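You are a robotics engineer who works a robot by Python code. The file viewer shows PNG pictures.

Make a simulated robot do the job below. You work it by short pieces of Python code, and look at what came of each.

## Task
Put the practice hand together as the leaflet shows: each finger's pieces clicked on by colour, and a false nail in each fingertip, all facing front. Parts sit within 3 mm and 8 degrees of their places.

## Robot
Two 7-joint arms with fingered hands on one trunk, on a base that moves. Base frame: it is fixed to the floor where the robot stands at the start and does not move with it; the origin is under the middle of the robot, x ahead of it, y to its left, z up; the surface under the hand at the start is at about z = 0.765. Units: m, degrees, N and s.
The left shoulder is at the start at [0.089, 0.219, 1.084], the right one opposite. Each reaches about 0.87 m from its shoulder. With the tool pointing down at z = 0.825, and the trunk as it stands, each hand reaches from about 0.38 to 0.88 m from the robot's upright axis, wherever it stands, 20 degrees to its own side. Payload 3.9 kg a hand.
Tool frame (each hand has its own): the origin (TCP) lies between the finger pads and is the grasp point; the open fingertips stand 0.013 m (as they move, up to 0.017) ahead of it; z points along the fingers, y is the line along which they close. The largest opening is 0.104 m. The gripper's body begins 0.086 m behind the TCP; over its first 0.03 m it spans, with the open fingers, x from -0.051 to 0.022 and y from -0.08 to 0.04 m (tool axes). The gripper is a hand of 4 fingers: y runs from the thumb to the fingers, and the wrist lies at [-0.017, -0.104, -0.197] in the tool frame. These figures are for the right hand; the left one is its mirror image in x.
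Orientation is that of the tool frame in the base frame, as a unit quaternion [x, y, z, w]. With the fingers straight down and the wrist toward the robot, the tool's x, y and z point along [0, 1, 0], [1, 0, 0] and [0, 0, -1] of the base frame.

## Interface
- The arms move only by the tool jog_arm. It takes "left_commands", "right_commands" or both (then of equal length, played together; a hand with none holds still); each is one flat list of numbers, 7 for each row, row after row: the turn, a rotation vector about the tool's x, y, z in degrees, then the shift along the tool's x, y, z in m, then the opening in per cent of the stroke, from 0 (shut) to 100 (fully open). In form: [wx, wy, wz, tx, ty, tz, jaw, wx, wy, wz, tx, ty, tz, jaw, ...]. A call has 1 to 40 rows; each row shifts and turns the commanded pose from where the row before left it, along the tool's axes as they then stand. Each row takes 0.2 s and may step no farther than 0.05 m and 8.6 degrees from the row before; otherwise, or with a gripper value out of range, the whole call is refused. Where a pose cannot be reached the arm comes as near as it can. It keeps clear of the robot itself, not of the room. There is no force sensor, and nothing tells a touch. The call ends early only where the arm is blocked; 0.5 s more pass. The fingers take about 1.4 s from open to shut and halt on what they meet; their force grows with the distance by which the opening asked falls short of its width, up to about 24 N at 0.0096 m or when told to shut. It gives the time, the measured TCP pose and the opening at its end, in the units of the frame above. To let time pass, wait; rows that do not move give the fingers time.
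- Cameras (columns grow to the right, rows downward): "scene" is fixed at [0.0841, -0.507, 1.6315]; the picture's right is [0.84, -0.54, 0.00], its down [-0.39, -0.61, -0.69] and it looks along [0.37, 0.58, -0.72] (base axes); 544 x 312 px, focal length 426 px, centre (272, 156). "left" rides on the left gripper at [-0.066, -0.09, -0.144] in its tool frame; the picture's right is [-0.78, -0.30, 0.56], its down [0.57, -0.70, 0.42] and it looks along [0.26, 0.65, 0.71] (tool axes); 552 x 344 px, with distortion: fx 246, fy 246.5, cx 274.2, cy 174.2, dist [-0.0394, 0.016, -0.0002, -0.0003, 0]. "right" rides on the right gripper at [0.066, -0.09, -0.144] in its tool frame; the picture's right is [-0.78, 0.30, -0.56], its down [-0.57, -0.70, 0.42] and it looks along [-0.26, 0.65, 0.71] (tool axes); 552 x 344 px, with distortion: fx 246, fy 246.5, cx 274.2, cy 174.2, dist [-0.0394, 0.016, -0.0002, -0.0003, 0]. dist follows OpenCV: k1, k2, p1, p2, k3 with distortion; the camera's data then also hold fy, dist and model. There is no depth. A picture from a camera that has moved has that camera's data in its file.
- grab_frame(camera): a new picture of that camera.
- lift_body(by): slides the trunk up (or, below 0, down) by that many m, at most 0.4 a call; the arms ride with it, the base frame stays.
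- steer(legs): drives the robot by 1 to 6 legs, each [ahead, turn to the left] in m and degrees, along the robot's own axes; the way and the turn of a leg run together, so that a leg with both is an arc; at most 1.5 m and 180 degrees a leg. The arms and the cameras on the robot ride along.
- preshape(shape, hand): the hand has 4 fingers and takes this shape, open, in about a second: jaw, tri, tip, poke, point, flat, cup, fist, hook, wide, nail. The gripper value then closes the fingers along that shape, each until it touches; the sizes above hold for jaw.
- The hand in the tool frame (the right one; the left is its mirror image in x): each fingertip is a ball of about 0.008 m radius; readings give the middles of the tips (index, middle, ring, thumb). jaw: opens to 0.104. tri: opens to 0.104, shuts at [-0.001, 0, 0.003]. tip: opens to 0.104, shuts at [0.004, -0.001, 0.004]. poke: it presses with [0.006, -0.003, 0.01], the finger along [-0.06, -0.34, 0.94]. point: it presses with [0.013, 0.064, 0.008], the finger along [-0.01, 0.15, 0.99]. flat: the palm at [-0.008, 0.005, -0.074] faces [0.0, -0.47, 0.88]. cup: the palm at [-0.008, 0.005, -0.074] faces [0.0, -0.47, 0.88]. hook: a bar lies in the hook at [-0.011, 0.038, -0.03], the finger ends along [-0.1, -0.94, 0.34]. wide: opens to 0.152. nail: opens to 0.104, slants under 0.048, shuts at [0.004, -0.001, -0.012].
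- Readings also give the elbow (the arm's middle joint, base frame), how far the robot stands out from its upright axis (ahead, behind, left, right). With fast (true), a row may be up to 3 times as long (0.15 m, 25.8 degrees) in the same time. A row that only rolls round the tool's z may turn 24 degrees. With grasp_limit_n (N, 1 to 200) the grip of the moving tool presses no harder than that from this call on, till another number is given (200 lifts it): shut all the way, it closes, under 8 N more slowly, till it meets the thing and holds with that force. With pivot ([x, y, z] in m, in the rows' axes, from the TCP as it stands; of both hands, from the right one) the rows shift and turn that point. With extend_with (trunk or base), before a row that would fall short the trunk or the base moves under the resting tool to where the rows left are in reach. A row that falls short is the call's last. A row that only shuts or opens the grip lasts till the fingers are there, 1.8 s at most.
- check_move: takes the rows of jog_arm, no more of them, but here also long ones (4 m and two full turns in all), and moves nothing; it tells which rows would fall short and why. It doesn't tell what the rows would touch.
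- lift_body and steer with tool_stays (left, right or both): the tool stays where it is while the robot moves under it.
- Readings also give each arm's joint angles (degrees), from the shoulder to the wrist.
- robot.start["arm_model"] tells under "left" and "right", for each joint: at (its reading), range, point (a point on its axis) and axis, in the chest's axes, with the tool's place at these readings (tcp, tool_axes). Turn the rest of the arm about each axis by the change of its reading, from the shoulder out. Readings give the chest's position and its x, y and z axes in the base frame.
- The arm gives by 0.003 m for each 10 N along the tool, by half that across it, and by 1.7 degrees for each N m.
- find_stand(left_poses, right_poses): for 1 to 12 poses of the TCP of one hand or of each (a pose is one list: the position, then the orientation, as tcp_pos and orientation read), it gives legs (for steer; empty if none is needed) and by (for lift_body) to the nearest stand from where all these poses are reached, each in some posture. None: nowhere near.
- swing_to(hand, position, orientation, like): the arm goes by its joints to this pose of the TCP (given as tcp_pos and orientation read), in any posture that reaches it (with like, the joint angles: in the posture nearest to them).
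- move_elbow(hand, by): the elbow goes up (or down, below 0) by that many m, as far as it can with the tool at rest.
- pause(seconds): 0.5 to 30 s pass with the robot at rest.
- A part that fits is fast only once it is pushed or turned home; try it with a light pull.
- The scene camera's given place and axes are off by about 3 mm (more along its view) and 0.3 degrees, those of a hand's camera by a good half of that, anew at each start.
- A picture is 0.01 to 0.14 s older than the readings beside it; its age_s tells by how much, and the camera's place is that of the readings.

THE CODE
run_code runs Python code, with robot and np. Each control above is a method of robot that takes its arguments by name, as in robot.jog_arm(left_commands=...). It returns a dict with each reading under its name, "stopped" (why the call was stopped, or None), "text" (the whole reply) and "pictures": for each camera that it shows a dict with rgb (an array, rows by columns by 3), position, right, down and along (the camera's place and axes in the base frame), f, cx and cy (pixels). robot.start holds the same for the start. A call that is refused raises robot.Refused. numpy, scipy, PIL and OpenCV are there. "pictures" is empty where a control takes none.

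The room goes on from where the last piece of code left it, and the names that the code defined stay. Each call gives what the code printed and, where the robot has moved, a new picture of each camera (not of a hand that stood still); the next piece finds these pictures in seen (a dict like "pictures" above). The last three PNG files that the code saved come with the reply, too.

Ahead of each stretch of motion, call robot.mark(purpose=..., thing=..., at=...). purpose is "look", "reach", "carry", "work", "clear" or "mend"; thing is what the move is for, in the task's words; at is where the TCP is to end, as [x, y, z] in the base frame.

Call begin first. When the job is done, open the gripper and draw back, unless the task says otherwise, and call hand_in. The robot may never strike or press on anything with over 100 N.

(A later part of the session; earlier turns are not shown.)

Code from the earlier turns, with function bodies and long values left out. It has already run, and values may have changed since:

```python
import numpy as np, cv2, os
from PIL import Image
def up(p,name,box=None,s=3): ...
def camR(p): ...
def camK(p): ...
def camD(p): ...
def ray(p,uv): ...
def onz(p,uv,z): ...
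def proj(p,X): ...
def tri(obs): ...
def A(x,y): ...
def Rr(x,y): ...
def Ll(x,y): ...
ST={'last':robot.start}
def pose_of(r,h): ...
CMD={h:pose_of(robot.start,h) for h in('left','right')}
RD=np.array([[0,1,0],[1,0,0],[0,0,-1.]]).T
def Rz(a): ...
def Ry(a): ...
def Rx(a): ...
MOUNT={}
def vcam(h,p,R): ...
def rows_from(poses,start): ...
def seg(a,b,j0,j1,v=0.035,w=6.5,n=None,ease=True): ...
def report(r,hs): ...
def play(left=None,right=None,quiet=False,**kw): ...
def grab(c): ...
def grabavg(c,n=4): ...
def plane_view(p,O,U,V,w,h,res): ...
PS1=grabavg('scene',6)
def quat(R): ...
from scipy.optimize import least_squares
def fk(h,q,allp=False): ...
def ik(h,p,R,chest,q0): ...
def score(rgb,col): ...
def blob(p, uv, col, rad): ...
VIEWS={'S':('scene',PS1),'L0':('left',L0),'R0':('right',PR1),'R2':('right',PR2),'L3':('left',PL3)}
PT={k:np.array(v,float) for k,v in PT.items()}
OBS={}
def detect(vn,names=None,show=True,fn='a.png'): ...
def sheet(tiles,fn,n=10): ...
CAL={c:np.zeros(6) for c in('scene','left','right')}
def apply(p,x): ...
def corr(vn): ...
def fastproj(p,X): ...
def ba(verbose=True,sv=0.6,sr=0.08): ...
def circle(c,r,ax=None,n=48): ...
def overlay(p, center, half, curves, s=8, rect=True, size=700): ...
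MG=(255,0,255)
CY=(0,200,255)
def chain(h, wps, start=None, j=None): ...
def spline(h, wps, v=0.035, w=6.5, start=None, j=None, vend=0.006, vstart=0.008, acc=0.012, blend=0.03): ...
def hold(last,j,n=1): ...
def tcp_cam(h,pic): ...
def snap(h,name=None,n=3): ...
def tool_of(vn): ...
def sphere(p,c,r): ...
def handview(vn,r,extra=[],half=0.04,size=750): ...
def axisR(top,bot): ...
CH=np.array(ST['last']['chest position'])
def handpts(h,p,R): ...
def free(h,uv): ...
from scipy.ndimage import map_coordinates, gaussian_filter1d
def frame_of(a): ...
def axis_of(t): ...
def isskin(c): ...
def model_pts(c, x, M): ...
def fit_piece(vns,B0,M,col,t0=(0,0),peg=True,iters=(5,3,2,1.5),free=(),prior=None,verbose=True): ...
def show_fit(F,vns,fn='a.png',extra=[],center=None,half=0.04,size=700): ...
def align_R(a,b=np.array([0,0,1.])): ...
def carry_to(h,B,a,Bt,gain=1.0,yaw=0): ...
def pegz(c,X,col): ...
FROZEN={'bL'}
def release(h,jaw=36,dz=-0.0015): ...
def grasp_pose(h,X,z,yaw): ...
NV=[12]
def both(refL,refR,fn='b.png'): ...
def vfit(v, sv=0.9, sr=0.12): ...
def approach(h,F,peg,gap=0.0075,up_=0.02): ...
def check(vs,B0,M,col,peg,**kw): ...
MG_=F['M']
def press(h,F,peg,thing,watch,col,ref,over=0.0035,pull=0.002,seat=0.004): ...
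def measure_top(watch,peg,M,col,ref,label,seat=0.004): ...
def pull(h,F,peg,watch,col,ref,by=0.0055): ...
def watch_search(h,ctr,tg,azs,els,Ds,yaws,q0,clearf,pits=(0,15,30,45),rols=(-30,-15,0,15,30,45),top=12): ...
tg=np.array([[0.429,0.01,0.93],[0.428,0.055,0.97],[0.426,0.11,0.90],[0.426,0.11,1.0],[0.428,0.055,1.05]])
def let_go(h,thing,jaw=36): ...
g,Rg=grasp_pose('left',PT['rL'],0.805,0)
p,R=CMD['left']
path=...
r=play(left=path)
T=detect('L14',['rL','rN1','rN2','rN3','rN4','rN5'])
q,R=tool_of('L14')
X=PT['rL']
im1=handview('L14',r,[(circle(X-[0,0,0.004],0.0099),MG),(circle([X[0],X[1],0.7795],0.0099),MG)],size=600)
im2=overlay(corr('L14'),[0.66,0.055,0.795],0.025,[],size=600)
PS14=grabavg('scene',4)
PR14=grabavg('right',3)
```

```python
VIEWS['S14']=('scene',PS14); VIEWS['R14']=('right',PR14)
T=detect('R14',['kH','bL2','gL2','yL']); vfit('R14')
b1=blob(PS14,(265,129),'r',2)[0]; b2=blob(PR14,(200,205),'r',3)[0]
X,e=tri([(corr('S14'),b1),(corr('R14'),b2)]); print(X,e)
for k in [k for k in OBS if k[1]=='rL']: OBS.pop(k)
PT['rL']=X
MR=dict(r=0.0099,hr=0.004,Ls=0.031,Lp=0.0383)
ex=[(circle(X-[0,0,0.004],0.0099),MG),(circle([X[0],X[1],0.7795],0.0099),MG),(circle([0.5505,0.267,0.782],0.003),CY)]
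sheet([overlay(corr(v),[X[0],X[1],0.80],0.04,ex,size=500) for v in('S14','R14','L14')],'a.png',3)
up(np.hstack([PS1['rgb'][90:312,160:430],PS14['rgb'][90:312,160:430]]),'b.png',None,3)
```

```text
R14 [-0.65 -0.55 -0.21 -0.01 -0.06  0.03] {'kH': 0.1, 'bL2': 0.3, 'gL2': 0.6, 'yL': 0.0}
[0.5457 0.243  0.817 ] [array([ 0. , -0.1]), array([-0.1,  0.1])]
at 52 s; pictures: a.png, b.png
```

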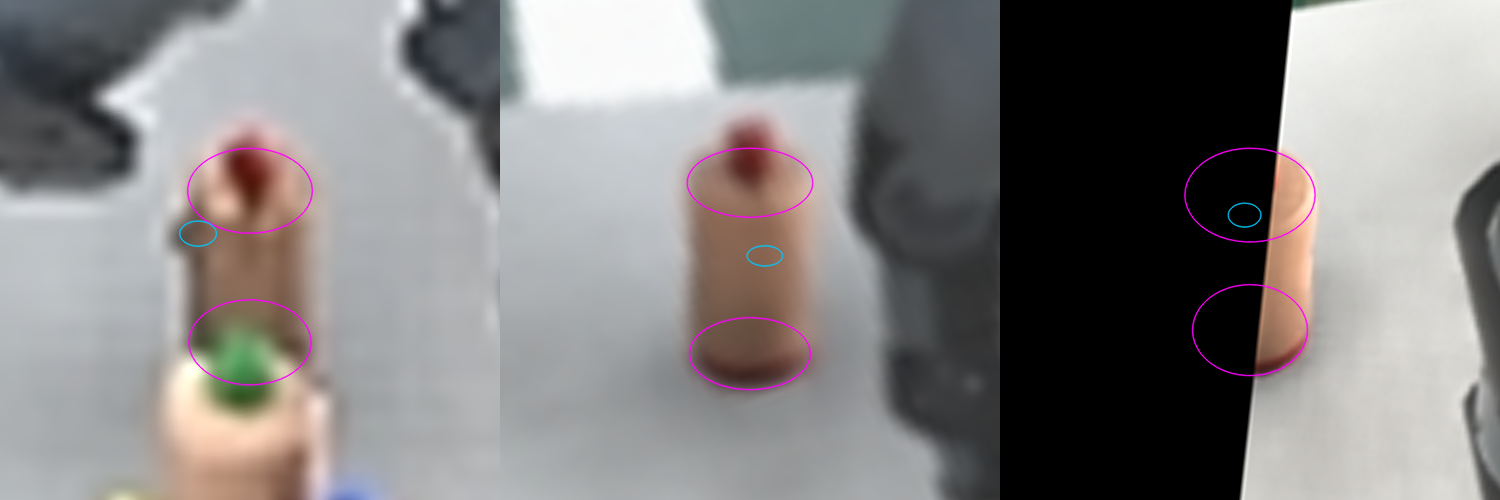

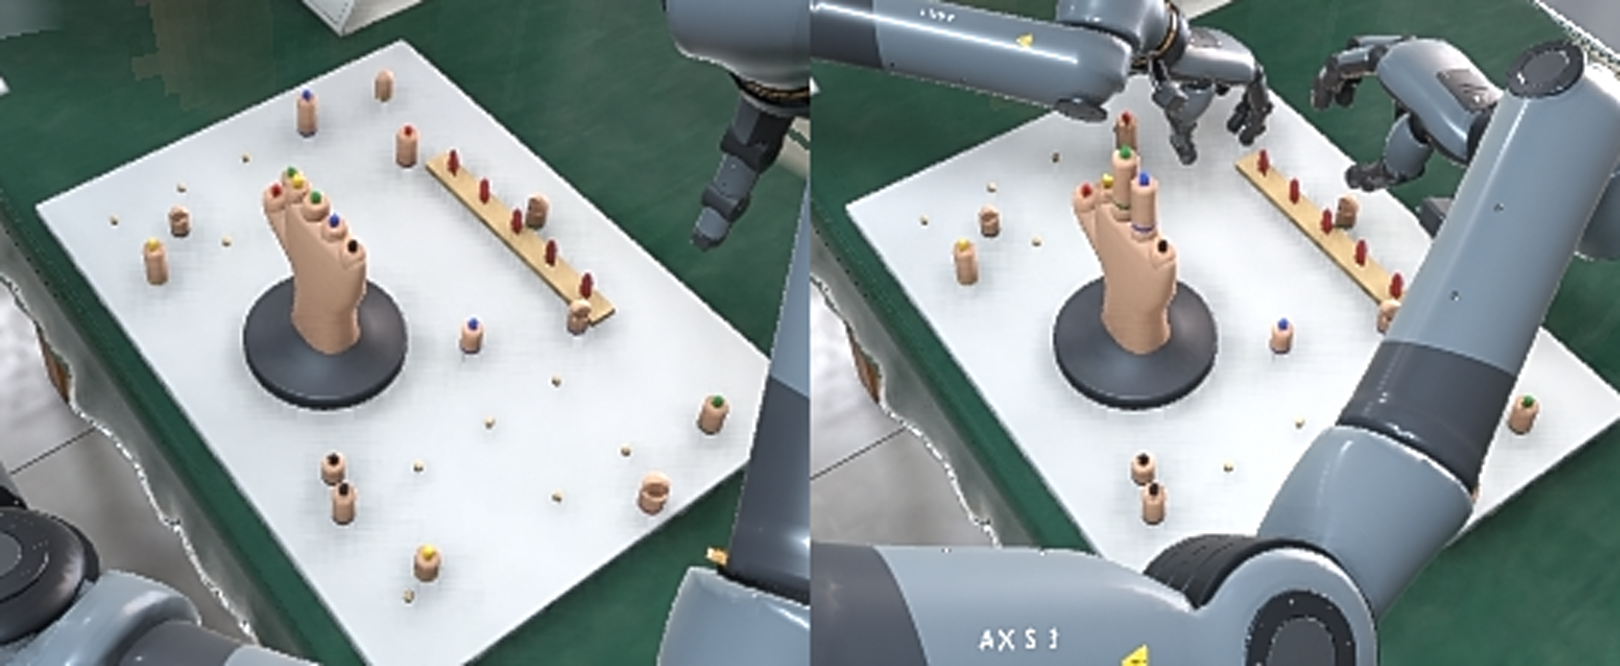

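```python
OFF={'left':np.array([0.0,-0.0008,0]),'right':np.array([0.0,-0.0008,0])}
g,Rg=grasp_pose('left',PT['rL'],0.805,0)
p,R=CMD['left']
robot.mark(purpose='mend',thing='red thumb piece',at=g.tolist())
path=spline('left',[(p+[0,0,0.055],R,42),(g+[0,0,0.06],Rg,42),(g+[0,0,0.038],Rg,42)],v=0.025,blend=0.02)
r=play(left=path)
snap('left','L15')
OBS[('S14','rL')]=b1;OBS[('R14','rL')]=b2
T=detect('L15',['rL','rN1','rN2','rN3','rN4']); sheet(T,'b.png',7)
ba(False,sv=0.9,sr=0.12); print(PT['rL'],CAL)
q,R=tool_of('L15'); X=PT['rL']; print('in tool',R.T@(X-q))
im1=overlay(corr('L15'),X,0.04,[(circle(X-[0,0,0.004],0.0099),MG),(circle([X[0],X[1],0.7795],0.0099),MG)],size=600)
im2=overlay(corr('L15'),[0.642,0.272,0.795],0.025,[],size=600)
sheet([im1,im2],'a.png',2)
```

```text
left pos [0.5471 0.2442 0.8429] err mm [ 0.6  1.2 -0.1] rot err [ 0.1 -0.1 -0.3] w 0.0431 q [30.3, 55.9, -45.5, 102.7, 31.7, -59.6, 52.4]
stopped: None clock 55.0
left tcp by camera [0.5454 0.2439 0.8422] err mm [-1.   0.9 -0.8] rot [ 0.06 -0.   -0.37]
[0.5459 0.2432 0.817 ] {'scene': array([-0.7406,  0.4684,  2.0418, -0.05  ,  0.2022, -0.0091]), 'left': array([ 1.1838, -1.3979, -0.4346, -0.088 ,  0.146 , -0.0004]), 'right': array([ 0.5545,  0.4171,  1.5826, -0.0638, -0.1393, -0.0868])}
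in tool [-0.0005  0.0003  0.0255]
at 55 s; pictures: scene, left, b.png, a.png
```

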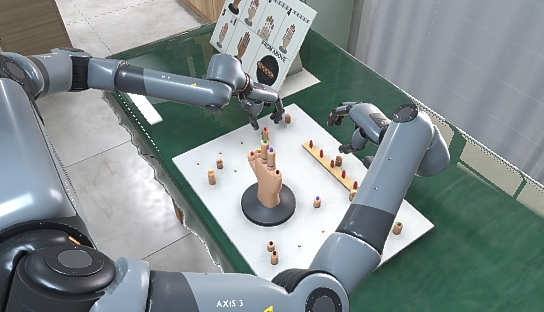

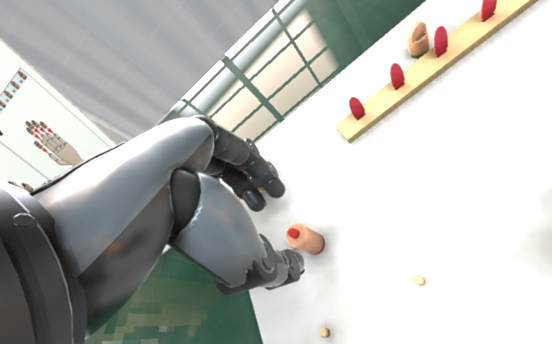

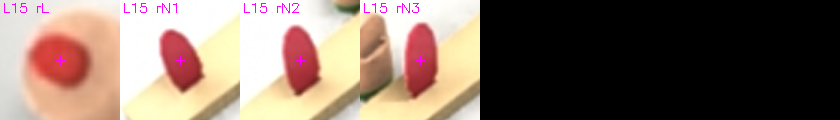

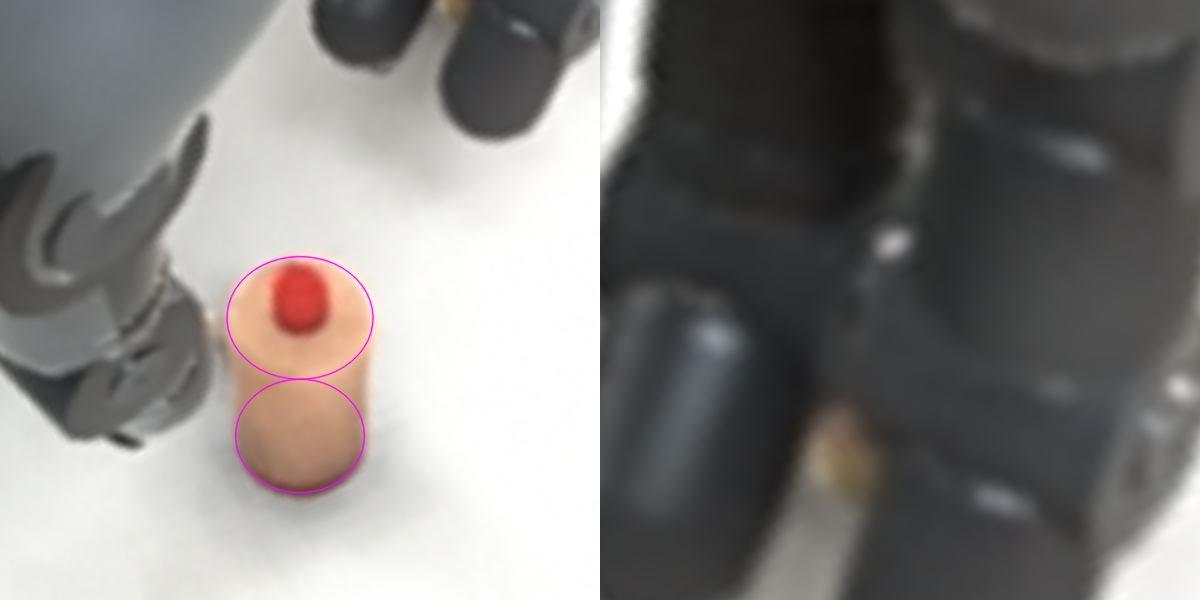

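```python
robot.mark(purpose='reach',thing='red thumb piece',at=g.tolist())
r=play(left=spline('left',[(g,Rg,42)],v=0.02)+[(g,Rg,0)],grasp_limit_n=14); print(r['left_fingertips'])
def gripped(h,r):
    t=np.array(r[h+'_fingertips']); return np.linalg.norm((t[0]-t[3])[:2])>0.026
assert gripped('left',r)
hov=np.array([0.434,0.118,0.965])
robot.mark(purpose='carry',thing='red thumb piece',at=[0.426,0.11,0.925])
path=spline('left',[(g+[0,0,0.06],Rg,0),(np.array([0.47,0.17,0.965]),RD,0),(hov,RD,0)],vstart=0.004,acc=0.008)
r=play(left=path); print(r['left_fingertips'])
vs=both(['rN3','rN4','rN5','bM','gM','rH','yH','kH','bL2','gL2'],['yL','kH','bL2','gL2'])
ba(False,sv=0.9,sr=0.12); print({k:PT[k] for k in PT if k[1]=='H' or k[-1]=='2'})
F=fit_piece(vs,hov+[0.001,-0.002,-0.0255],MR,'r',free=('r','Lp'))
show_fit(F,vs,half=0.045,size=600,extra=[(circle(PT['rH']-[0,0,0.004],0.0099),CY),(PT['rH'],CY)])
```

```text
left pos [0.5473 0.2431 0.8051] err mm [0.8 0.1 0.1] rot err [ 0.1 -0.1 -0.3] w 0.0125 q [28.7, 52.8, -47.3, 98.1, 28.1, -55.6, 52.6]
stopped: None clock 58.0
[[-0.0082, 0.0124, 0.0037], [0.0113, 0.0097, 0.0041], [0.0297, -0.0069, -0.0539], [0.0007, -0.0204, 0.0035]]
left pos [0.4352 0.1183 0.9664] err mm [1.2 0.3 1.4] rot err [ 0.2  0.  -0.3] w 0.0097 q [36.1, 54.8, -46.2, 133.4, 30.8, -90.1, 69.5]
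stopped: None clock 61.2
[[-0.0082, 0.0124, 0.0037], [0.0115, 0.008, 0.0039], [0.0301, -0.004, -0.064], [0.0, -0.0172, 0.0036]]
left tcp by camera [0.4329 0.1187 0.9659] err mm [-1.1  0.7  0.9] rot [ 0.29 -0.05 -0.3 ]
right tcp by camera [ 0.5727 -0.0177  0.9903] err mm [0.7 0.3 0.3] rot [ 0.34 -0.05 -0.07]
L14 [ 0.47  0.19  0.24  0.02  0.04 -0.05] {'rN1': 29.5, 'rN2': 60.9, 'rN3': 0.4, 'rN4': 0.1, 'rN5': 0.1, 'bM': 0.1, 'gM': 0.1, 'rH': 0.0, 'yH': 0.3, 'kH': 0.2, 'bL2': 0.4, 'gL2': 0.1}
R14 [-0.76 -0.46 -0.08  0.01 -0.06 -0.01] {'kH': 0.1, 'bL2': 0.3, 'gL2': 1.4, 'yL': 0.1, 'rL': 0.1}
{'rH': array([0.4256, 0.1098, 0.9028]), 'yH': array([0.4264, 0.0777, 0.9394]), 'gH': array([0.4274, 0.0538, 0.9441]), 'bH': array([0.4285, 0.0301, 0.9396]), 'kH': array([0.4292, 0.006 , 0.933 ]), 'rN2': array([0.6317, 0.0944, 0.8006]), 'bL2': array([0.4283, 0.03  , 0.983 ]), 'gL2': array([0.4274, 0.0539, 0.9896])}
code25:17: RuntimeWarning: invalid value encountered in sqrt
  n=v*k+sg*s*np.sqrt(1-k*k)
bottom [0.4312 0.1178 0.9406] tilt [ 2.3 -2.3] {'r': np.float64(0.01), 'Lp': np.float64(0.0389)} n 49 pegs 2 med 0.61
at 61 s; pictures: scene, left, b.png, a.png
```

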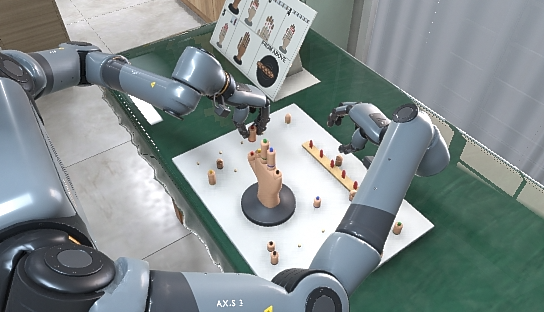

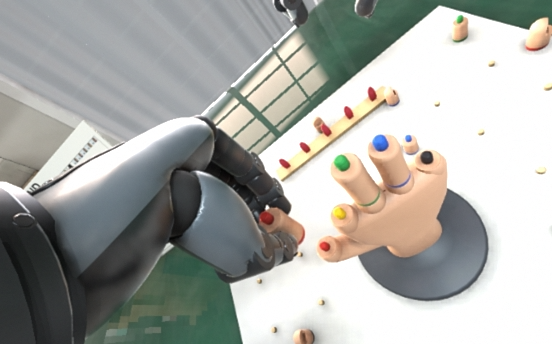

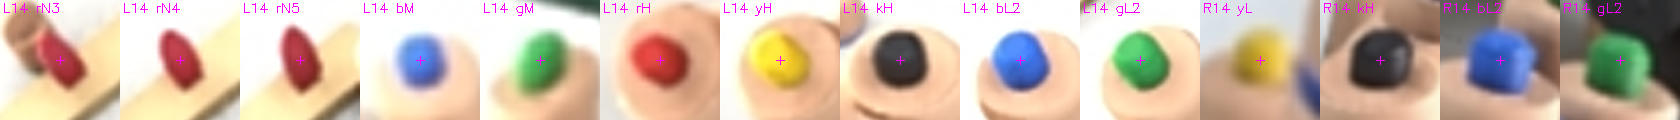

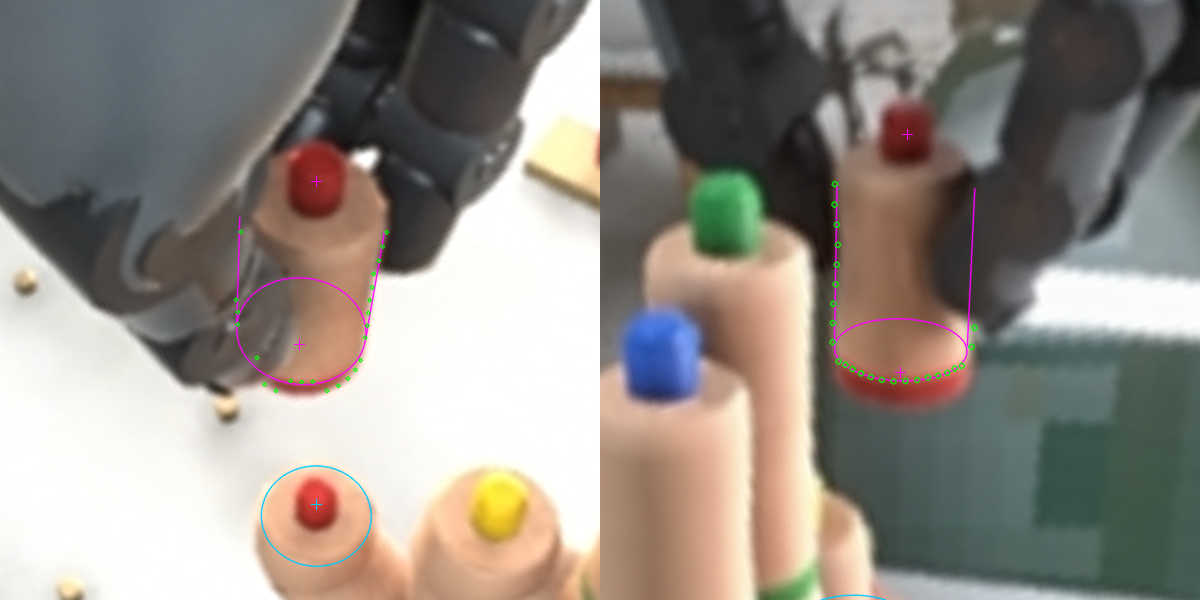

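```python
NV[0]=20; MR=F['M']
tgt=approach('left',F,PT['rH'])
vs=both(['rN2','rN4','rN5','gM','yH','kH','bL2','gL2'],['yL','kH','bL2','gL2'])
F=check(vs,tgt,MR,'r',PT['rH'],peg=[vs[0]],iters=(2.5,2,1.5))
```

```text
left pos [0.4273 0.1106 0.9361] err mm [-0.1 -0.4  1.4] rot err [-0.2  0.1 -0.2] w 0.0097 q [31.0, 54.7, -48.9, 133.5, 23.1, -84.2, 71.9]
stopped: None clock 63.0
[[-0.0082, 0.0124, 0.0037], [0.0115, 0.008, 0.0039], [0.0301, -0.004, -0.064], [0.0, -0.0172, 0.0036]]
left tcp by camera [0.426  0.1123 0.9345] err mm [-1.4  1.2 -0.3] rot [-0.15  0.07 -0.32]
right tcp by camera [ 0.5727 -0.0176  0.9904] err mm [0.7 0.4 0.4] rot [ 0.34 -0.06 -0.07]
L21 [ 0.05 -1.72 -0.35 -0.04 -0.03 -0.  ] {'rN2': 0.3, 'rN4': 0.3, 'rN5': 0.1, 'gM': 0.1, 'yH': 0.1, 'kH': 0.3, 'bL2': 0.2, 'gL2': 0.1}
R21 [-0.64 -0.32  0.11 -0.04 -0.08  0.07] {'yL': 0.1, 'kH': 0.3, 'bL2': 0.1, 'gL2': 0.8}
Traceback (most recent call last):
  File "code39", line 5, in <module>
    F=check(vs,tgt,MR,'r',PT['rH'],peg=[vs[0]],iters=(2.5,2,1.5))
TypeError: check() got multiple values for argument 'peg'
at 63 s; pictures: scene, left, b.png
```

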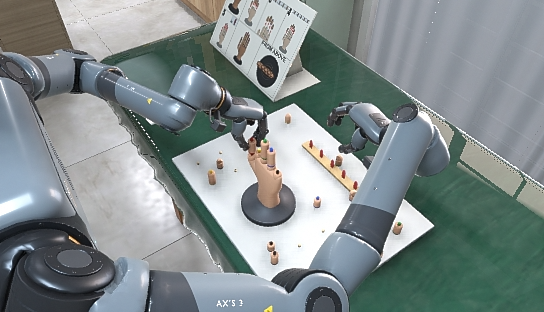

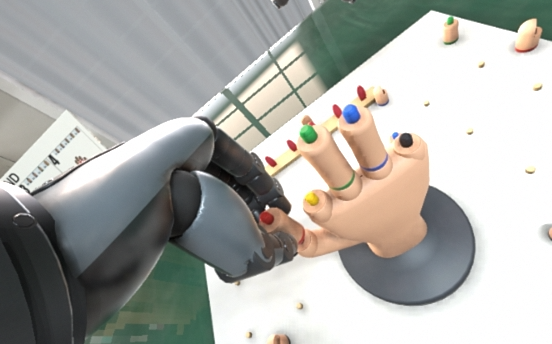

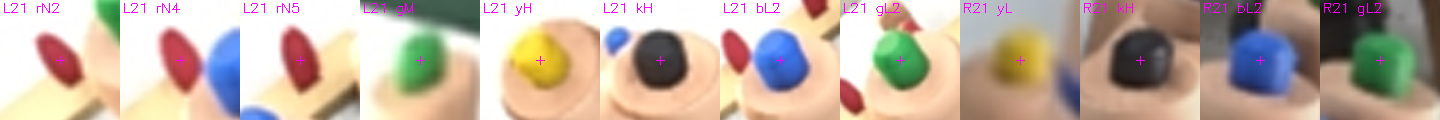

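```python
def check(vs,B0,M,col,P,**kw):
    F=fit_piece(vs,B0,M,col,**kw); print('off mm',((F['B']-P)*1000).round(1))
    show_fit(F,vs,extra=[(circle(P-[0,0,0.004],M['r']),CY),(P,CY)],size=600); return F
def transfer(F,v0,v1):
    a,b=corr(v0),corr(v1); Q=camR(b)@camR(a).T
    G=dict(F); G['B']=b['position']+Q@(F['B']-a['position']); G['a']=Q@F['a']; G['t']=np.degrees(np.arctan(G['a'][:2]/G['a'][2])); G['x']=np.r_[G['B']*1000,G['t']]; G['meas']=[]; return G
G=transfer(F,'L14',vs[0]); print('by transfer',((G['B']-PT['rH'])*1000).round(1),G['t'].round(1))
F2=check(vs,G['B'],MR,'r',PT['rH'],peg=[vs[0]],iters=(2,1.5))
```

```text
by transfer [ 0.6 -0.3  7.9] [0.2 0.4]
bottom [0.4264 0.1096 0.9105] tilt [0.4 0.5] {} n 49 pegs 1 med 0.95
off mm [ 0.8 -0.2  7.7]
at 63 s; pictures: a.png
```

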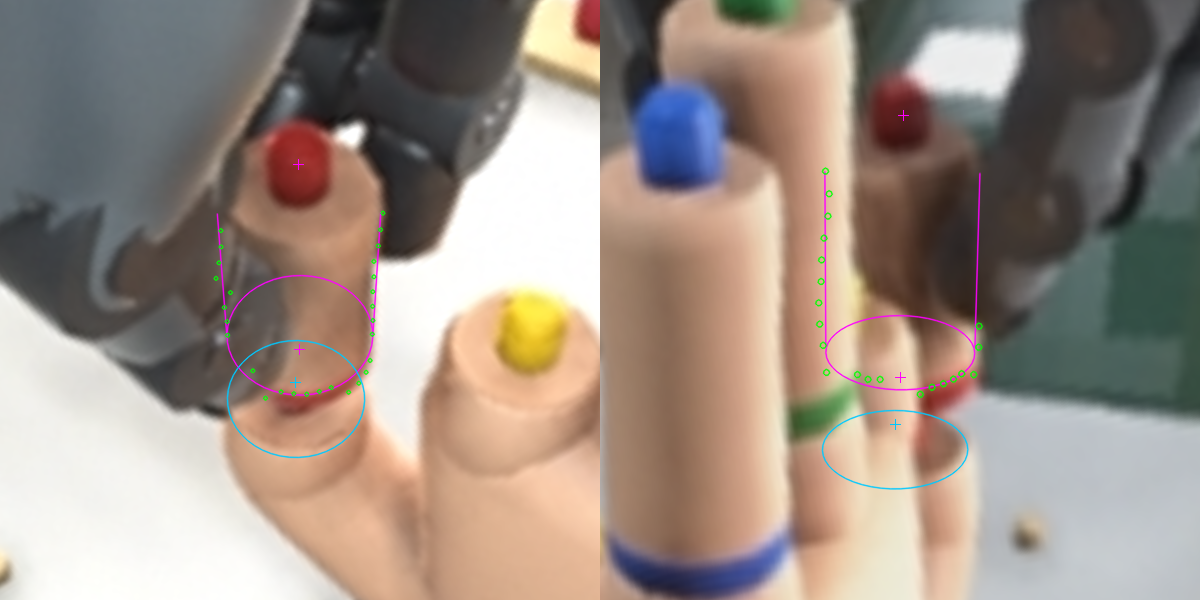

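```python
def press_pull(h,F,P,thing,watch,col,ref,**kw):
    d1,i1=press(h,F,P,thing,watch,col,ref,**kw); ims=[i1]; ok=False
    if abs(d1[2])<1.2:
        d2,i2=pull(h,F,P,watch,col,ref); ims.append(i2); ok=(d2[2]-d1[2])<0.6
    c=grabavg(h,3); ims.append(overlay(apply(c,CAL[h]),P+[0,0,0.012],0.035,[],size=500))
    sheet(ims,'a.png',len(ims)); print('holds' if ok else 'NOT OK'); return ok
ok=press_pull('left',G,PT['rH'],'red thumb piece',vs[1],'r','bL2')
```

```text
left pos [0.4277 0.1107 0.9245] err mm [ 0.9 -0.5  5.1] rot err [-0.1 -0.3 -0.2] w 0.0107 q [30.0, 54.3, -50.3, 132.7, 20.6, -83.0, 72.2]
stopped: None clock 65.1
[[-0.0082, 0.0124, 0.0037], [0.0109, 0.0078, 0.0038], [0.0301, -0.004, -0.064], [0.0002, -0.0177, 0.0016]]
pressed top off its place (mm) [-0.3 -0.2  1.1]
left pos [0.4261 0.112  0.9249] err mm [-0.7  0.8  0. ] rot err [ 0.  -0.1 -0.1] w 0.0095 q [30.0, 54.5, -50.1, 133.1, 20.9, -83.4, 72.2]
stopped: None clock 66.2
pulled top off its place (mm) [-0.2 -0.   1.3]
holds
at 66 s; pictures: scene, left, a.png
```

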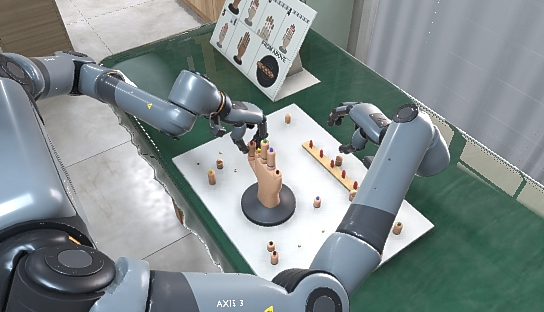

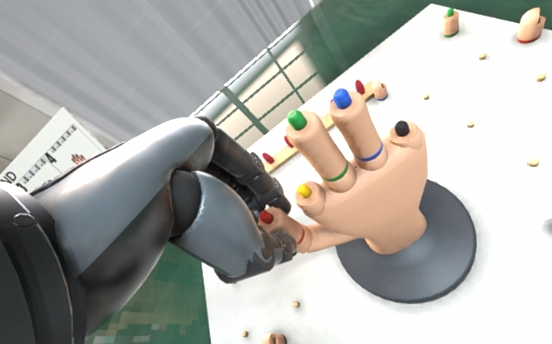

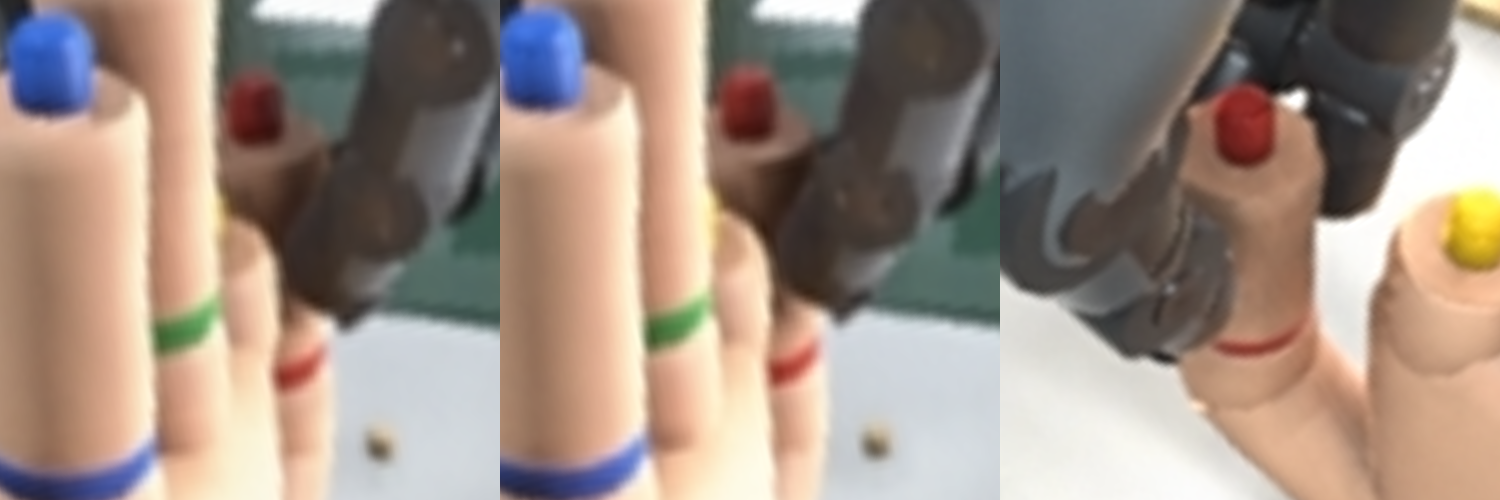

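```python
d3,i3=pull('left',G,PT['rH'],vs[1],'r','bL2',by=0.002)
Image.fromarray(i3).save('a.png')
```

```text
left pos [0.4257 0.1124 0.9258] err mm [-1.1  1.2 -1.1] rot err [-0.1  0.  -0.2] w 0.0087 q [30.2, 54.4, -50.0, 133.1, 21.2, -83.6, 72.1]
stopped: None clock 67.1
pulled top off its place (mm) [0.  0.  1.3]
at 67 s; pictures: scene, a.png
```

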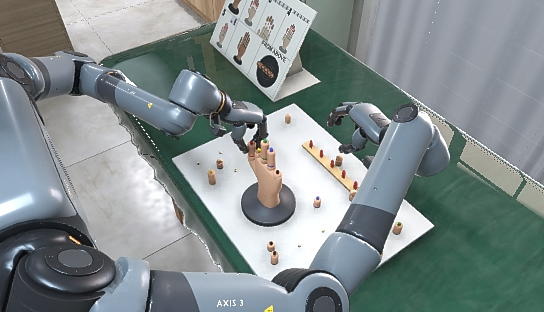

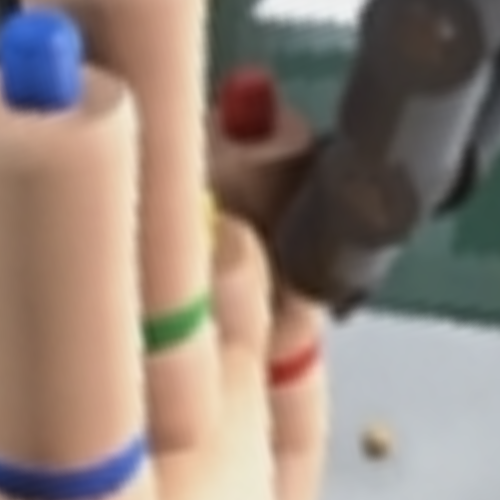

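```python
PT['rL2']=PT['rH']+[0,0,MR['Lp']-0.003]
s=grabavg('scene',3); print('yellow long in scene',blob(s,OBS[('S','yL')],'y',2)[0]-OBS[('S','yL')])
let_go('left','red thumb piece')
g,Rg=grasp_pose('left',PT['yL'],0.808,-10)
p,R=CMD['left']
robot.mark(purpose='reach',thing='yellow long finger piece',at=g.tolist())
path=spline('left',[(p+[0,0,0.05],R,36),(np.array([0.37,0.175,0.965]),Rg,40),(g+[0,0,0.042],Rg,42)])
chk=robot.check_move(left_commands=rows_from(path+[(g,Rg,42)],CMD['left']))['text']; print(chk)
if 'every row' in chk:
    r=play(left=path)
    snap('left','L22')
    T=detect('L22',['yL','rL2','rN1','rN2','kL','kM']); sheet(T,'b.png',7)
    ba(False,sv=0.9,sr=0.12); print(PT['yL'])
    q,R=tool_of('L22'); X=PT['yL']; print('in tool',R.T@(X-q))
    im1=overlay(corr('L22'),X,0.04,[(circle(X-[0,0,0.004],0.0094),MG),(circle([X[0],X[1],0.7795],0.0094),MG)],size=600)
    im2=overlay(corr('L22'),[0.386,0.221,0.795],0.025,[],size=600)
    sheet([im1,im2],'a.png',2)
```

```text
yellow long in scene [-0.0112  0.03  ]
every row is in reach
left fingertips at the last pose, as now bent (base frame): [[0.369, 0.166, 0.805], [0.372, 0.186, 0.805], [0.342, 0.211, 0.862], [0.317, 0.185, 0.805]]
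left pos [0.3444 0.1795 0.8507] err mm [0.9 0.2 0.7] rot err [ 0.1 -0.1 -0.1] w 0.0423 q [-11.6, 37.6, -27.1, 138.8, 8.0, -75.5, 33.0]
stopped: None clock 71.9
left tcp by camera [0.3437 0.1814 0.8514] err mm [0.2 2.1 1.4] rot [-0.02 -0.05 -0.11]
[0.3435 0.1789 0.8222]
in tool [-0.0021  0.0004  0.0292]
at 72 s; pictures: scene, left, b.png, a.png
```

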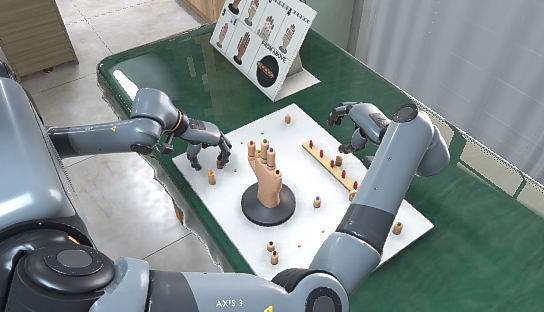

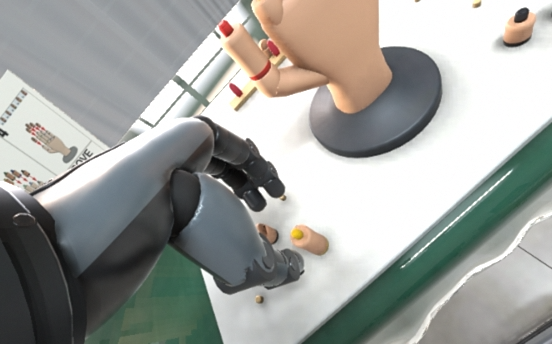

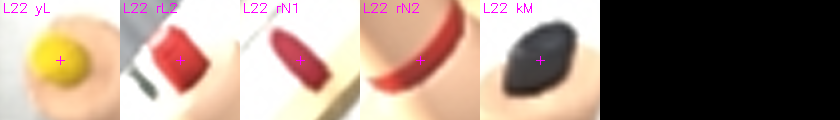

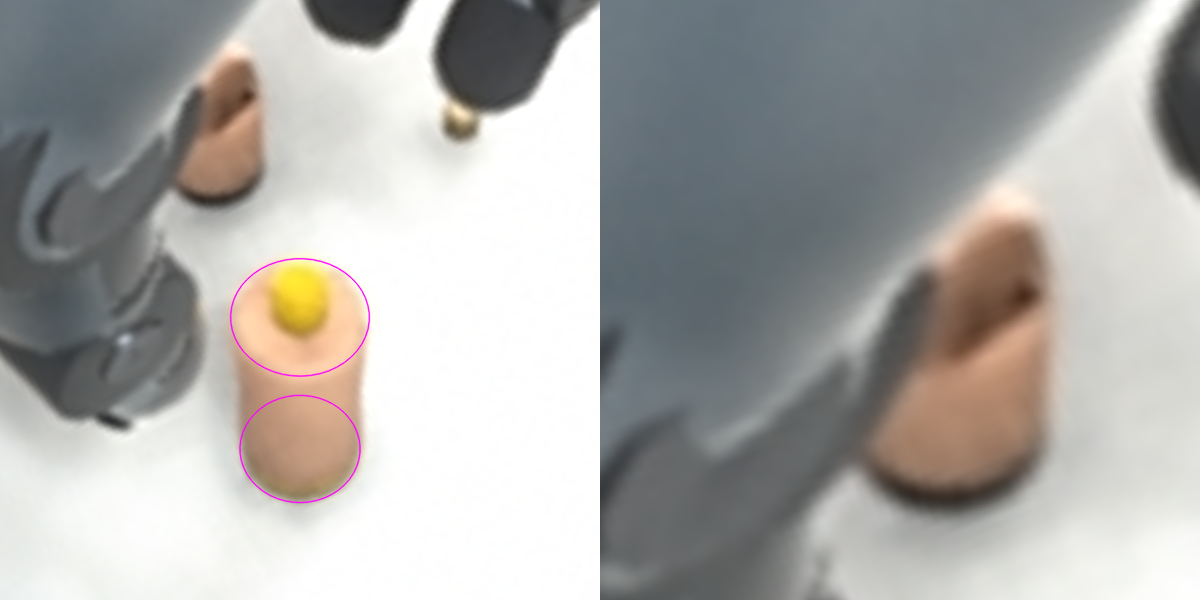

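```python
OBS.pop(('L22','rN2'),None); ba(False,sv=0.9,sr=0.12)
g,Rg=grasp_pose('left',PT['yL']+[0,-0.0005,0],0.808,-10)
r=play(left=spline('left',[(g,Rg,42)],v=0.02)+[(g,Rg,0)],grasp_limit_n=14); print(r['left_fingertips'])
assert gripped('left',r)
hov=np.array([0.436,0.089,0.992])
robot.mark(purpose='carry',thing='yellow long finger piece',at=[0.427,0.079,0.964])
path=spline('left',[(g+[0,0,0.06],Rg,0),(np.array([0.39,0.155,0.995]),RD,0),(hov,RD,0)],vstart=0.004,acc=0.008)
chk=robot.check_move(left_commands=rows_from(path,CMD['left']))['text']; print(chk); assert 'every row' in chk
r=play(left=path); print(r['left_fingertips'])
vs=both(['rN4','rN5','gM','rL2','yH','kH','bL2','gL2'],['kH','bL2','gL2','rL2'])
ba(False,sv=0.9,sr=0.12); print({k:PT[k] for k in PT if k[1]=='H' or k[-1]=='2'})
MY=dict(r=0.0094,hr=0.004,Ls=0.036,Lp=0.043)
F=fit_piece(vs,hov+[0.0,-0.002,-0.0285],MY,'y',free=('r','Lp'))
show_fit(F,vs,half=0.045,size=600,extra=[(circle(PT['yH']-[0,0,0.004],0.0099),CY),(PT['yH'],CY)])
```

```text
left pos [0.3446 0.1785 0.8089] err mm [0.5 0.1 0.9] rot err [ 0.1 -0.1 -0.1] w 0.0103 q [-13.8, 36.5, -29.7, 133.2, 4.2, -68.5, 33.2]
stopped: None clock 74.8
[[-0.0085, 0.0133, 0.0037], [0.0114, 0.0096, 0.0054], [0.0291, -0.0062, -0.0543], [-0.0004, -0.0161, 0.003]]
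every row is in reach
left fingertips at the last pose, as now bent (base frame): [[0.449, 0.081, 0.989], [0.446, 0.1, 0.988], [0.429, 0.12, 1.047], [0.419, 0.09, 0.99]]
left pos [0.4378 0.0904 0.9921] err mm [1.8 1.4 0.1] rot err [ 0.   0.  -0.2] w 0.0089 q [28.1, 24.1, -32.8, 127.5, 12.2, -107.2, 48.3]
stopped: None clock 78.3
[[-0.0085, 0.0133, 0.0037], [0.0113, 0.0093, 0.0046], [0.0302, -0.0049, -0.0633], [-0.0005, -0.0142, 0.0031]]
left tcp by camera [0.4356 0.0902 0.9914] err mm [-0.4  1.2 -0.6] rot [ 0.05  0.09 -0.31]
right tcp by camera [ 0.5727 -0.0181  0.9899] err mm [ 0.7 -0.1 -0.1] rot [ 0.27  0.08 -0.08]
L22 [-0.45 -0.32 -0.13 -0.05  0.01 -0.18] {'yL': 148.1, 'rL2': 0.3, 'rN1': 100.0, 'kM': 239.9, 'rN4': 0.2, 'rN5': 0.1, 'gM': 0.0, 'yH': 0.1, 'kH': 0.1, 'bL2': 0.2, 'gL2': 0.2}
R22 [-0.59 -0.57 -0.08  0.02  0.01 -0.03] {'kH': 0.1, 'bL2': 0.2, 'gL2': 0.5, 'rL2': 0.3}
{'rH': array([0.4258, 0.1097, 0.9029]), 'yH': array([0.4268, 0.0777, 0.9392]), 'gH': array([0.4277, 0.0538, 0.9439]), 'bH': array([0.4288, 0.03  , 0.9394]), 'kH': array([0.4296, 0.0059, 0.9329]), 'rN2': array([0.6319, 0.0943, 0.8008]), 'bL2': array([0.4286, 0.0299, 0.9828]), 'gL2': array([0.4274, 0.0539, 0.99  ]), 'rL2': array([0.4257, 0.1096, 0.9391])}
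bottom [0.4339 0.0871 0.9631] tilt [5.  2.3] {'r': np.float64(0.0088), 'Lp': np.float64(0.0432)} n 50 pegs 2 med 0.61
at 78 s; pictures: scene, left, b.png, a.png
```

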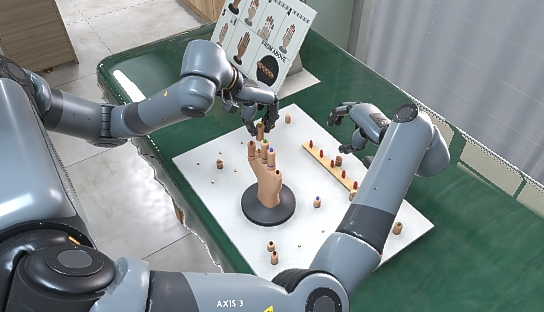

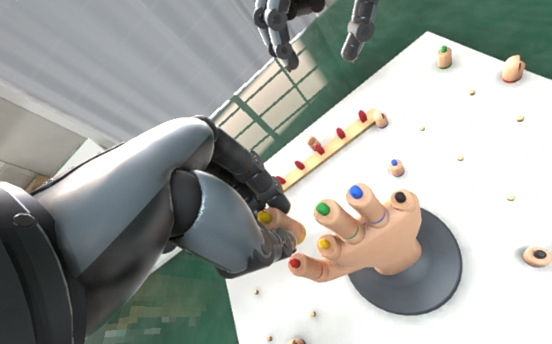

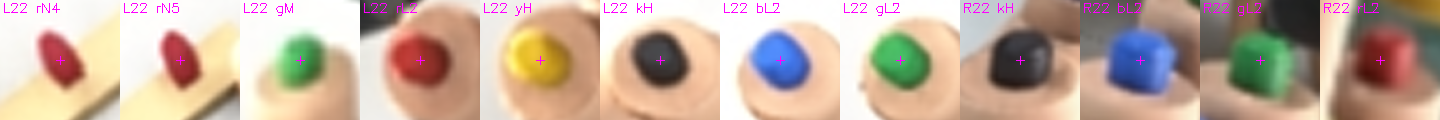

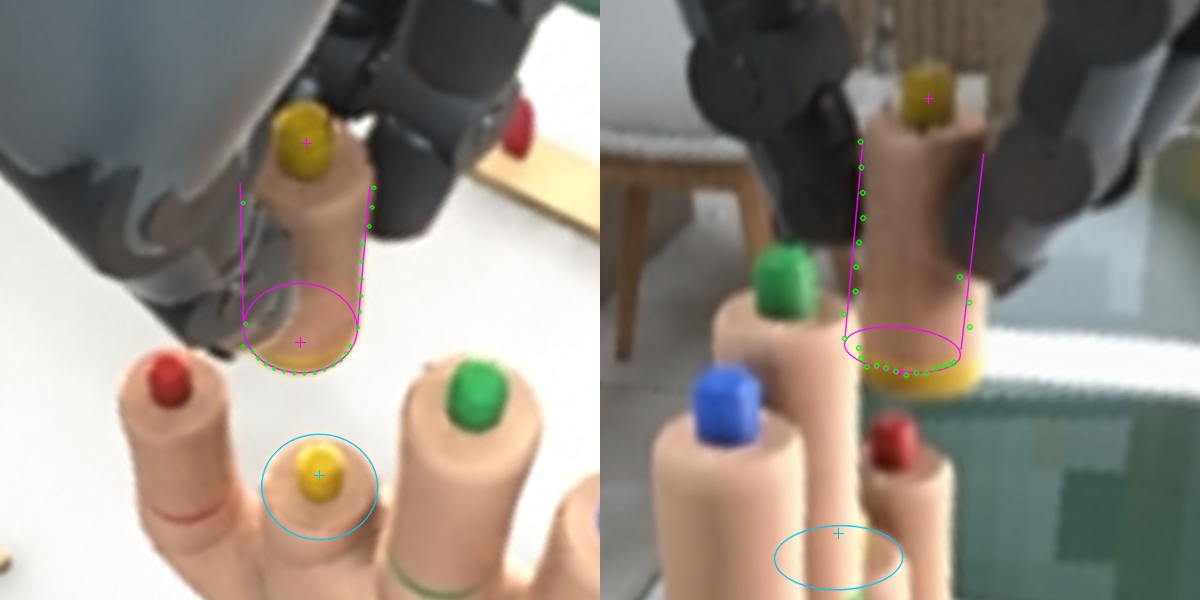

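```python
NV[0]=30
FING={'k':(PT['kH'][:2],0.0105,0.929),'b':(PT['bH'][:2],0.0098,0.979),'g':(PT['gH'][:2],0.0101,0.986),'y':(PT['yH'][:2],0.0103,0.935),'r':(PT['rH'][:2],0.0102,0.935)}
def hidden(c,X,skip=None):
    o=c['position']; d=X-o
    for k,(xy,r,zt) in FING.items():
        if k==skip: continue
        t=((xy-o[:2])@d[:2])/(d[:2]@d[:2]); 
        if t>=1: continue
        m=np.linalg.norm(o[:2]+d[:2]*t-xy); rr=r+0.0012
        if m<rr:
            t2=t+np.sqrt(rr*rr-m*m)/np.linalg.norm(d[:2])
            if o[2]+d[2]*min(t2,1)<zt+0.001: return True
            if m<0.0055 and o[2]+d[2]*t<zt+0.011: return True
    return False
def ringscore(pr,col):
    f=pr.astype(float); R_,G_,B_=f[...,0],f[...,1],f[...,2]; s=f.sum(-1)+30
    return {'b':(B_-R_)/s,'g':(G_-R_)/s*2,'r':(R_-G_)/s*1.3,'y':(G_-B_)/s*1.3,'k':-R_/500}[col]
def model_pts(c,x,M):
    B=x[:3]/1000; a=axis_of(x[3:5]); r=M['r']; out=[]
    v=c['position']-B; v=v-a*(v@a); D=np.linalg.norm(v); v/=D; s=np.cross(a,v); k=min(r/D,0.9)
    for sg in(1,-1):
        n=v*k+sg*s*np.sqrt(1-k*k)
        for hh in np.linspace(0.005,M['Ls'],9): out.append((B+a*hh+r*n,n,a,'side'))
    for th in np.radians(np.linspace(-65,65,14)):
        n=v*np.cos(th)+s*np.sin(th); out.append((B+a*M['hr']+r*n,-a,np.cross(a,n),'ring'))
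    for th in np.radians(np.linspace(-70,70,14)):
        n=v*np.cos(th)+s*np.sin(th); out.append((B+a*0.0003+(r-0.0003)*n,-a,np.cross(a,n),'low'))
    return out
def fit_piece(vns,B0,M,col,t0=(0,0),peg=True,iters=(4,3,2,1.5),free=(),verbose=True,tsd=10,bsd=10,low=True):
    M=dict(M); x=np.r_[np.array(B0)*1000,t0]; cs={v:corr(v) for v in vns}
    for W in iters:
        meas=[]; pegs=[]
        for v,c in cs.items():
            img=c['rgb'].astype(float); mp=model_pts(c,x,M)
            P=np.array([m[0] for m in mp]); uv=fastproj(c,P); tn=fastproj(c,P+1e-4*np.array([m[2] for m in mp]))-uv; ot=fastproj(c,P+1e-4*np.array([m[1] for m in mp]))-uv
            sc=c['f']/np.linalg.norm(P[0]-c['position'])/1000
            for i,m in enumerate(mp):
                if hidden(c,m[0],col) or (m[3]=='low' and not low): continue
                n=np.array([tn[i,1],-tn[i,0]]);n/=np.linalg.norm(n); n*=np.sign(n@ot[i])
                ts=np.arange(-W*sc-3,W*sc+3.01,0.2); q=uv[i]+ts[:,None]*n
                if q.min()<0 or q[:,0].max()>img.shape[1]-1 or q[:,1].max()>img.shape[0]-1: continue
                pr=np.stack([map_coordinates(img[...,k],[q[:,1],q[:,0]],order=1) for k in range(3)],1)
                if m[3]=='side': g=np.linalg.norm(gaussian_filter1d(pr,3,axis=0,order=1),axis=1)*5; thr=6
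                else: g=gaussian_filter1d(ringscore(pr,col),3,order=1)*5*(300 if m[3]=='ring' else -300); thr=6
                ok=np.zeros(len(ts),bool)
                for j in range(12,len(ts)-12):
                    if g[j]>=g[j-1] and g[j]>g[j+1]:
                        if m[3]=='low': ok[j]=any(isskin(pr[k]) for k in range(0,j-5,3)) or col!='k'
                        else: ok[j]=isskin(pr[j-10]) and isskin(pr[j-12])
                sco=g*np.exp(-.5*(ts/(W*sc))**2)*ok
                j=np.argmax(sco)
                if sco[j]<thr: continue
                d=0.5*(g[j-1]-g[j+1])/(g[j-1]-2*g[j]+g[j+1]-1e-9)
                meas.append((v,i,uv[i]+(ts[j]+0.2*d)*n,n,m[3]))
            if peg is True or (peg and v in peg):
                Xp=x[:3]/1000+axis_of(x[3:5])*M['Lp']
                if not hidden(c,Xp,col):
                    b=blob(c,proj(c,Xp),col,0.0045*c['f']/((Xp-c['position'])@c['along']))
                    if b is not None: pegs.append((v,b[0]))
        def f(y):
            MM=dict(M)
            for i,k in enumerate(free): MM[k]=y[5+i]/1000
            U={v:fastproj(c,np.array([m[0] for m in model_pts(c,y,MM)])) for v,c in cs.items()}
            e=[(U[v][i]-q)@n/0.45 for v,i,q,n,_ in meas]
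            for v,b in pegs: e+=list((fastproj(cs[v],(y[:3]/1000+axis_of(y[3:5])*MM['Lp'])[None])[0]-b)/0.25)
            e+=list((y[3:5]-t0)/tsd)+list((y[:3]-np.array(B0)*1000)/bsd)
            return np.array(e)
        s=least_squares(f,np.r_[x,[M[k]*1000 for k in free]],loss='cauchy',f_scale=1.5); x=s.x[:5]
        for i,k in enumerate(free): M[k]=s.x[5+i]/1000
    if verbose: print('bottom',(x[:3]/1000).round(4),'tilt',x[3:].round(1),{k:round(float(M[k]),4) for k in free},'n',len(meas),'pegs',len(pegs),'med',np.median(np.abs(s.fun)).round(2))
    return dict(B=x[:3]/1000,t=x[3:5],a=axis_of(x[3:5]),M=M,meas=meas,pegs=pegs,x=x,vs=vns)
F=fit_piece(vs,[0.436,0.088,0.9635],MY,'y',free=('Lp',))
show_fit(F,vs,half=0.035,size=600)
```

```text
bottom [0.4368 0.0894 0.9631] tilt [ 0.9 -0.6] {'Lp': 0.043} n 62 pegs 2 med 0.49
at 78 s; pictures: a.png
```

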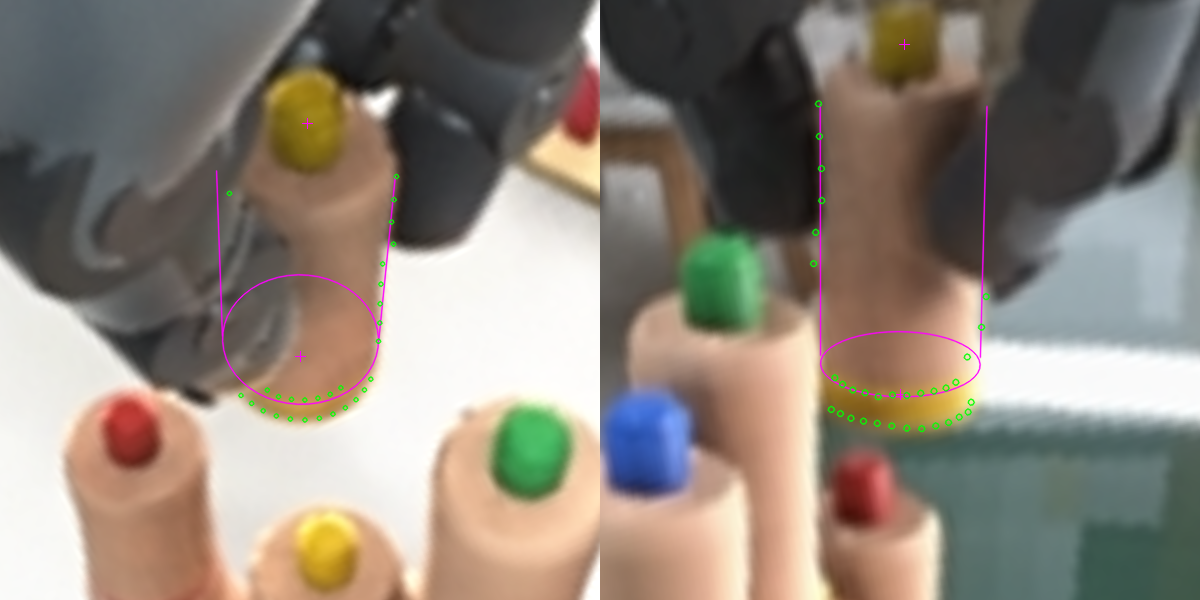

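```python
MY=F['M']; F0=F
def approach_check(h,F,P,col,refL,refR,**kw):
    v0=[v for v in F['vs'] if VIEWS[v][0]==h][0]
    approach(h,F,P); vs=both(refL,refR); v1=[v for v in vs if VIEWS[v][0]==h][0]
    G=transfer(F,v0,v1); print('by transfer',((G['B']-P)*1000).round(1),G['t'].round(1))
    F2=check(vs,G['B'],F['M'],col,P,t0=G['t'],iters=(2,1.5,1.5),tsd=1.5,bsd=1.0,low=False,**kw)
    return F2,vs
F,vs=approach_check('left',F0,PT['yH'],'y',['rN4','rN5','gM','kH','bL2','gL2'],['kH','bL2','gL2'])
```

```text
left pos [0.4257 0.0776 0.9766] err mm [ 0.2 -0.   1.1] rot err [-0.  -0.1 -0.1] w 0.0089 q [25.3, 24.1, -36.1, 128.9, 8.7, -104.9, 50.4]
stopped: None clock 79.7
[[-0.0085, 0.0133, 0.0037], [0.0113, 0.0093, 0.0046], [0.0302, -0.0049, -0.0633], [-0.0005, -0.0142, 0.0031]]
left tcp by camera [0.425  0.078  0.9757] err mm [-0.5  0.4  0.2] rot [-0.09 -0.18 -0.17]
right tcp by camera [ 0.5727 -0.0179  0.99  ] err mm [0.7 0.1 0. ] rot [ 0.26  0.08 -0.09]
L31 [-0.72  0.72 -0.38 -0.03  0.01  0.02] {'rN4': 0.1, 'rN5': 0.0, 'gM': 0.0, 'kH': 0.1, 'bL2': 0.2, 'gL2': 0.1}
R31 [-0.17 -0.43 -0.32  0.01 -0.01  0.05] {'kH': 0.1, 'bL2': 0.2, 'gL2': 0.3}
by transfer [-0.9  0.1  8.3] [-0.2  0.1]
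bottom [0.426  0.0782 0.9477] tilt [-0.1 -0.5] {} n 32 pegs 2 med 0.53
off mm [-0.7  0.4  8.5]
at 80 s; pictures: scene, left, b.png, a.png
```

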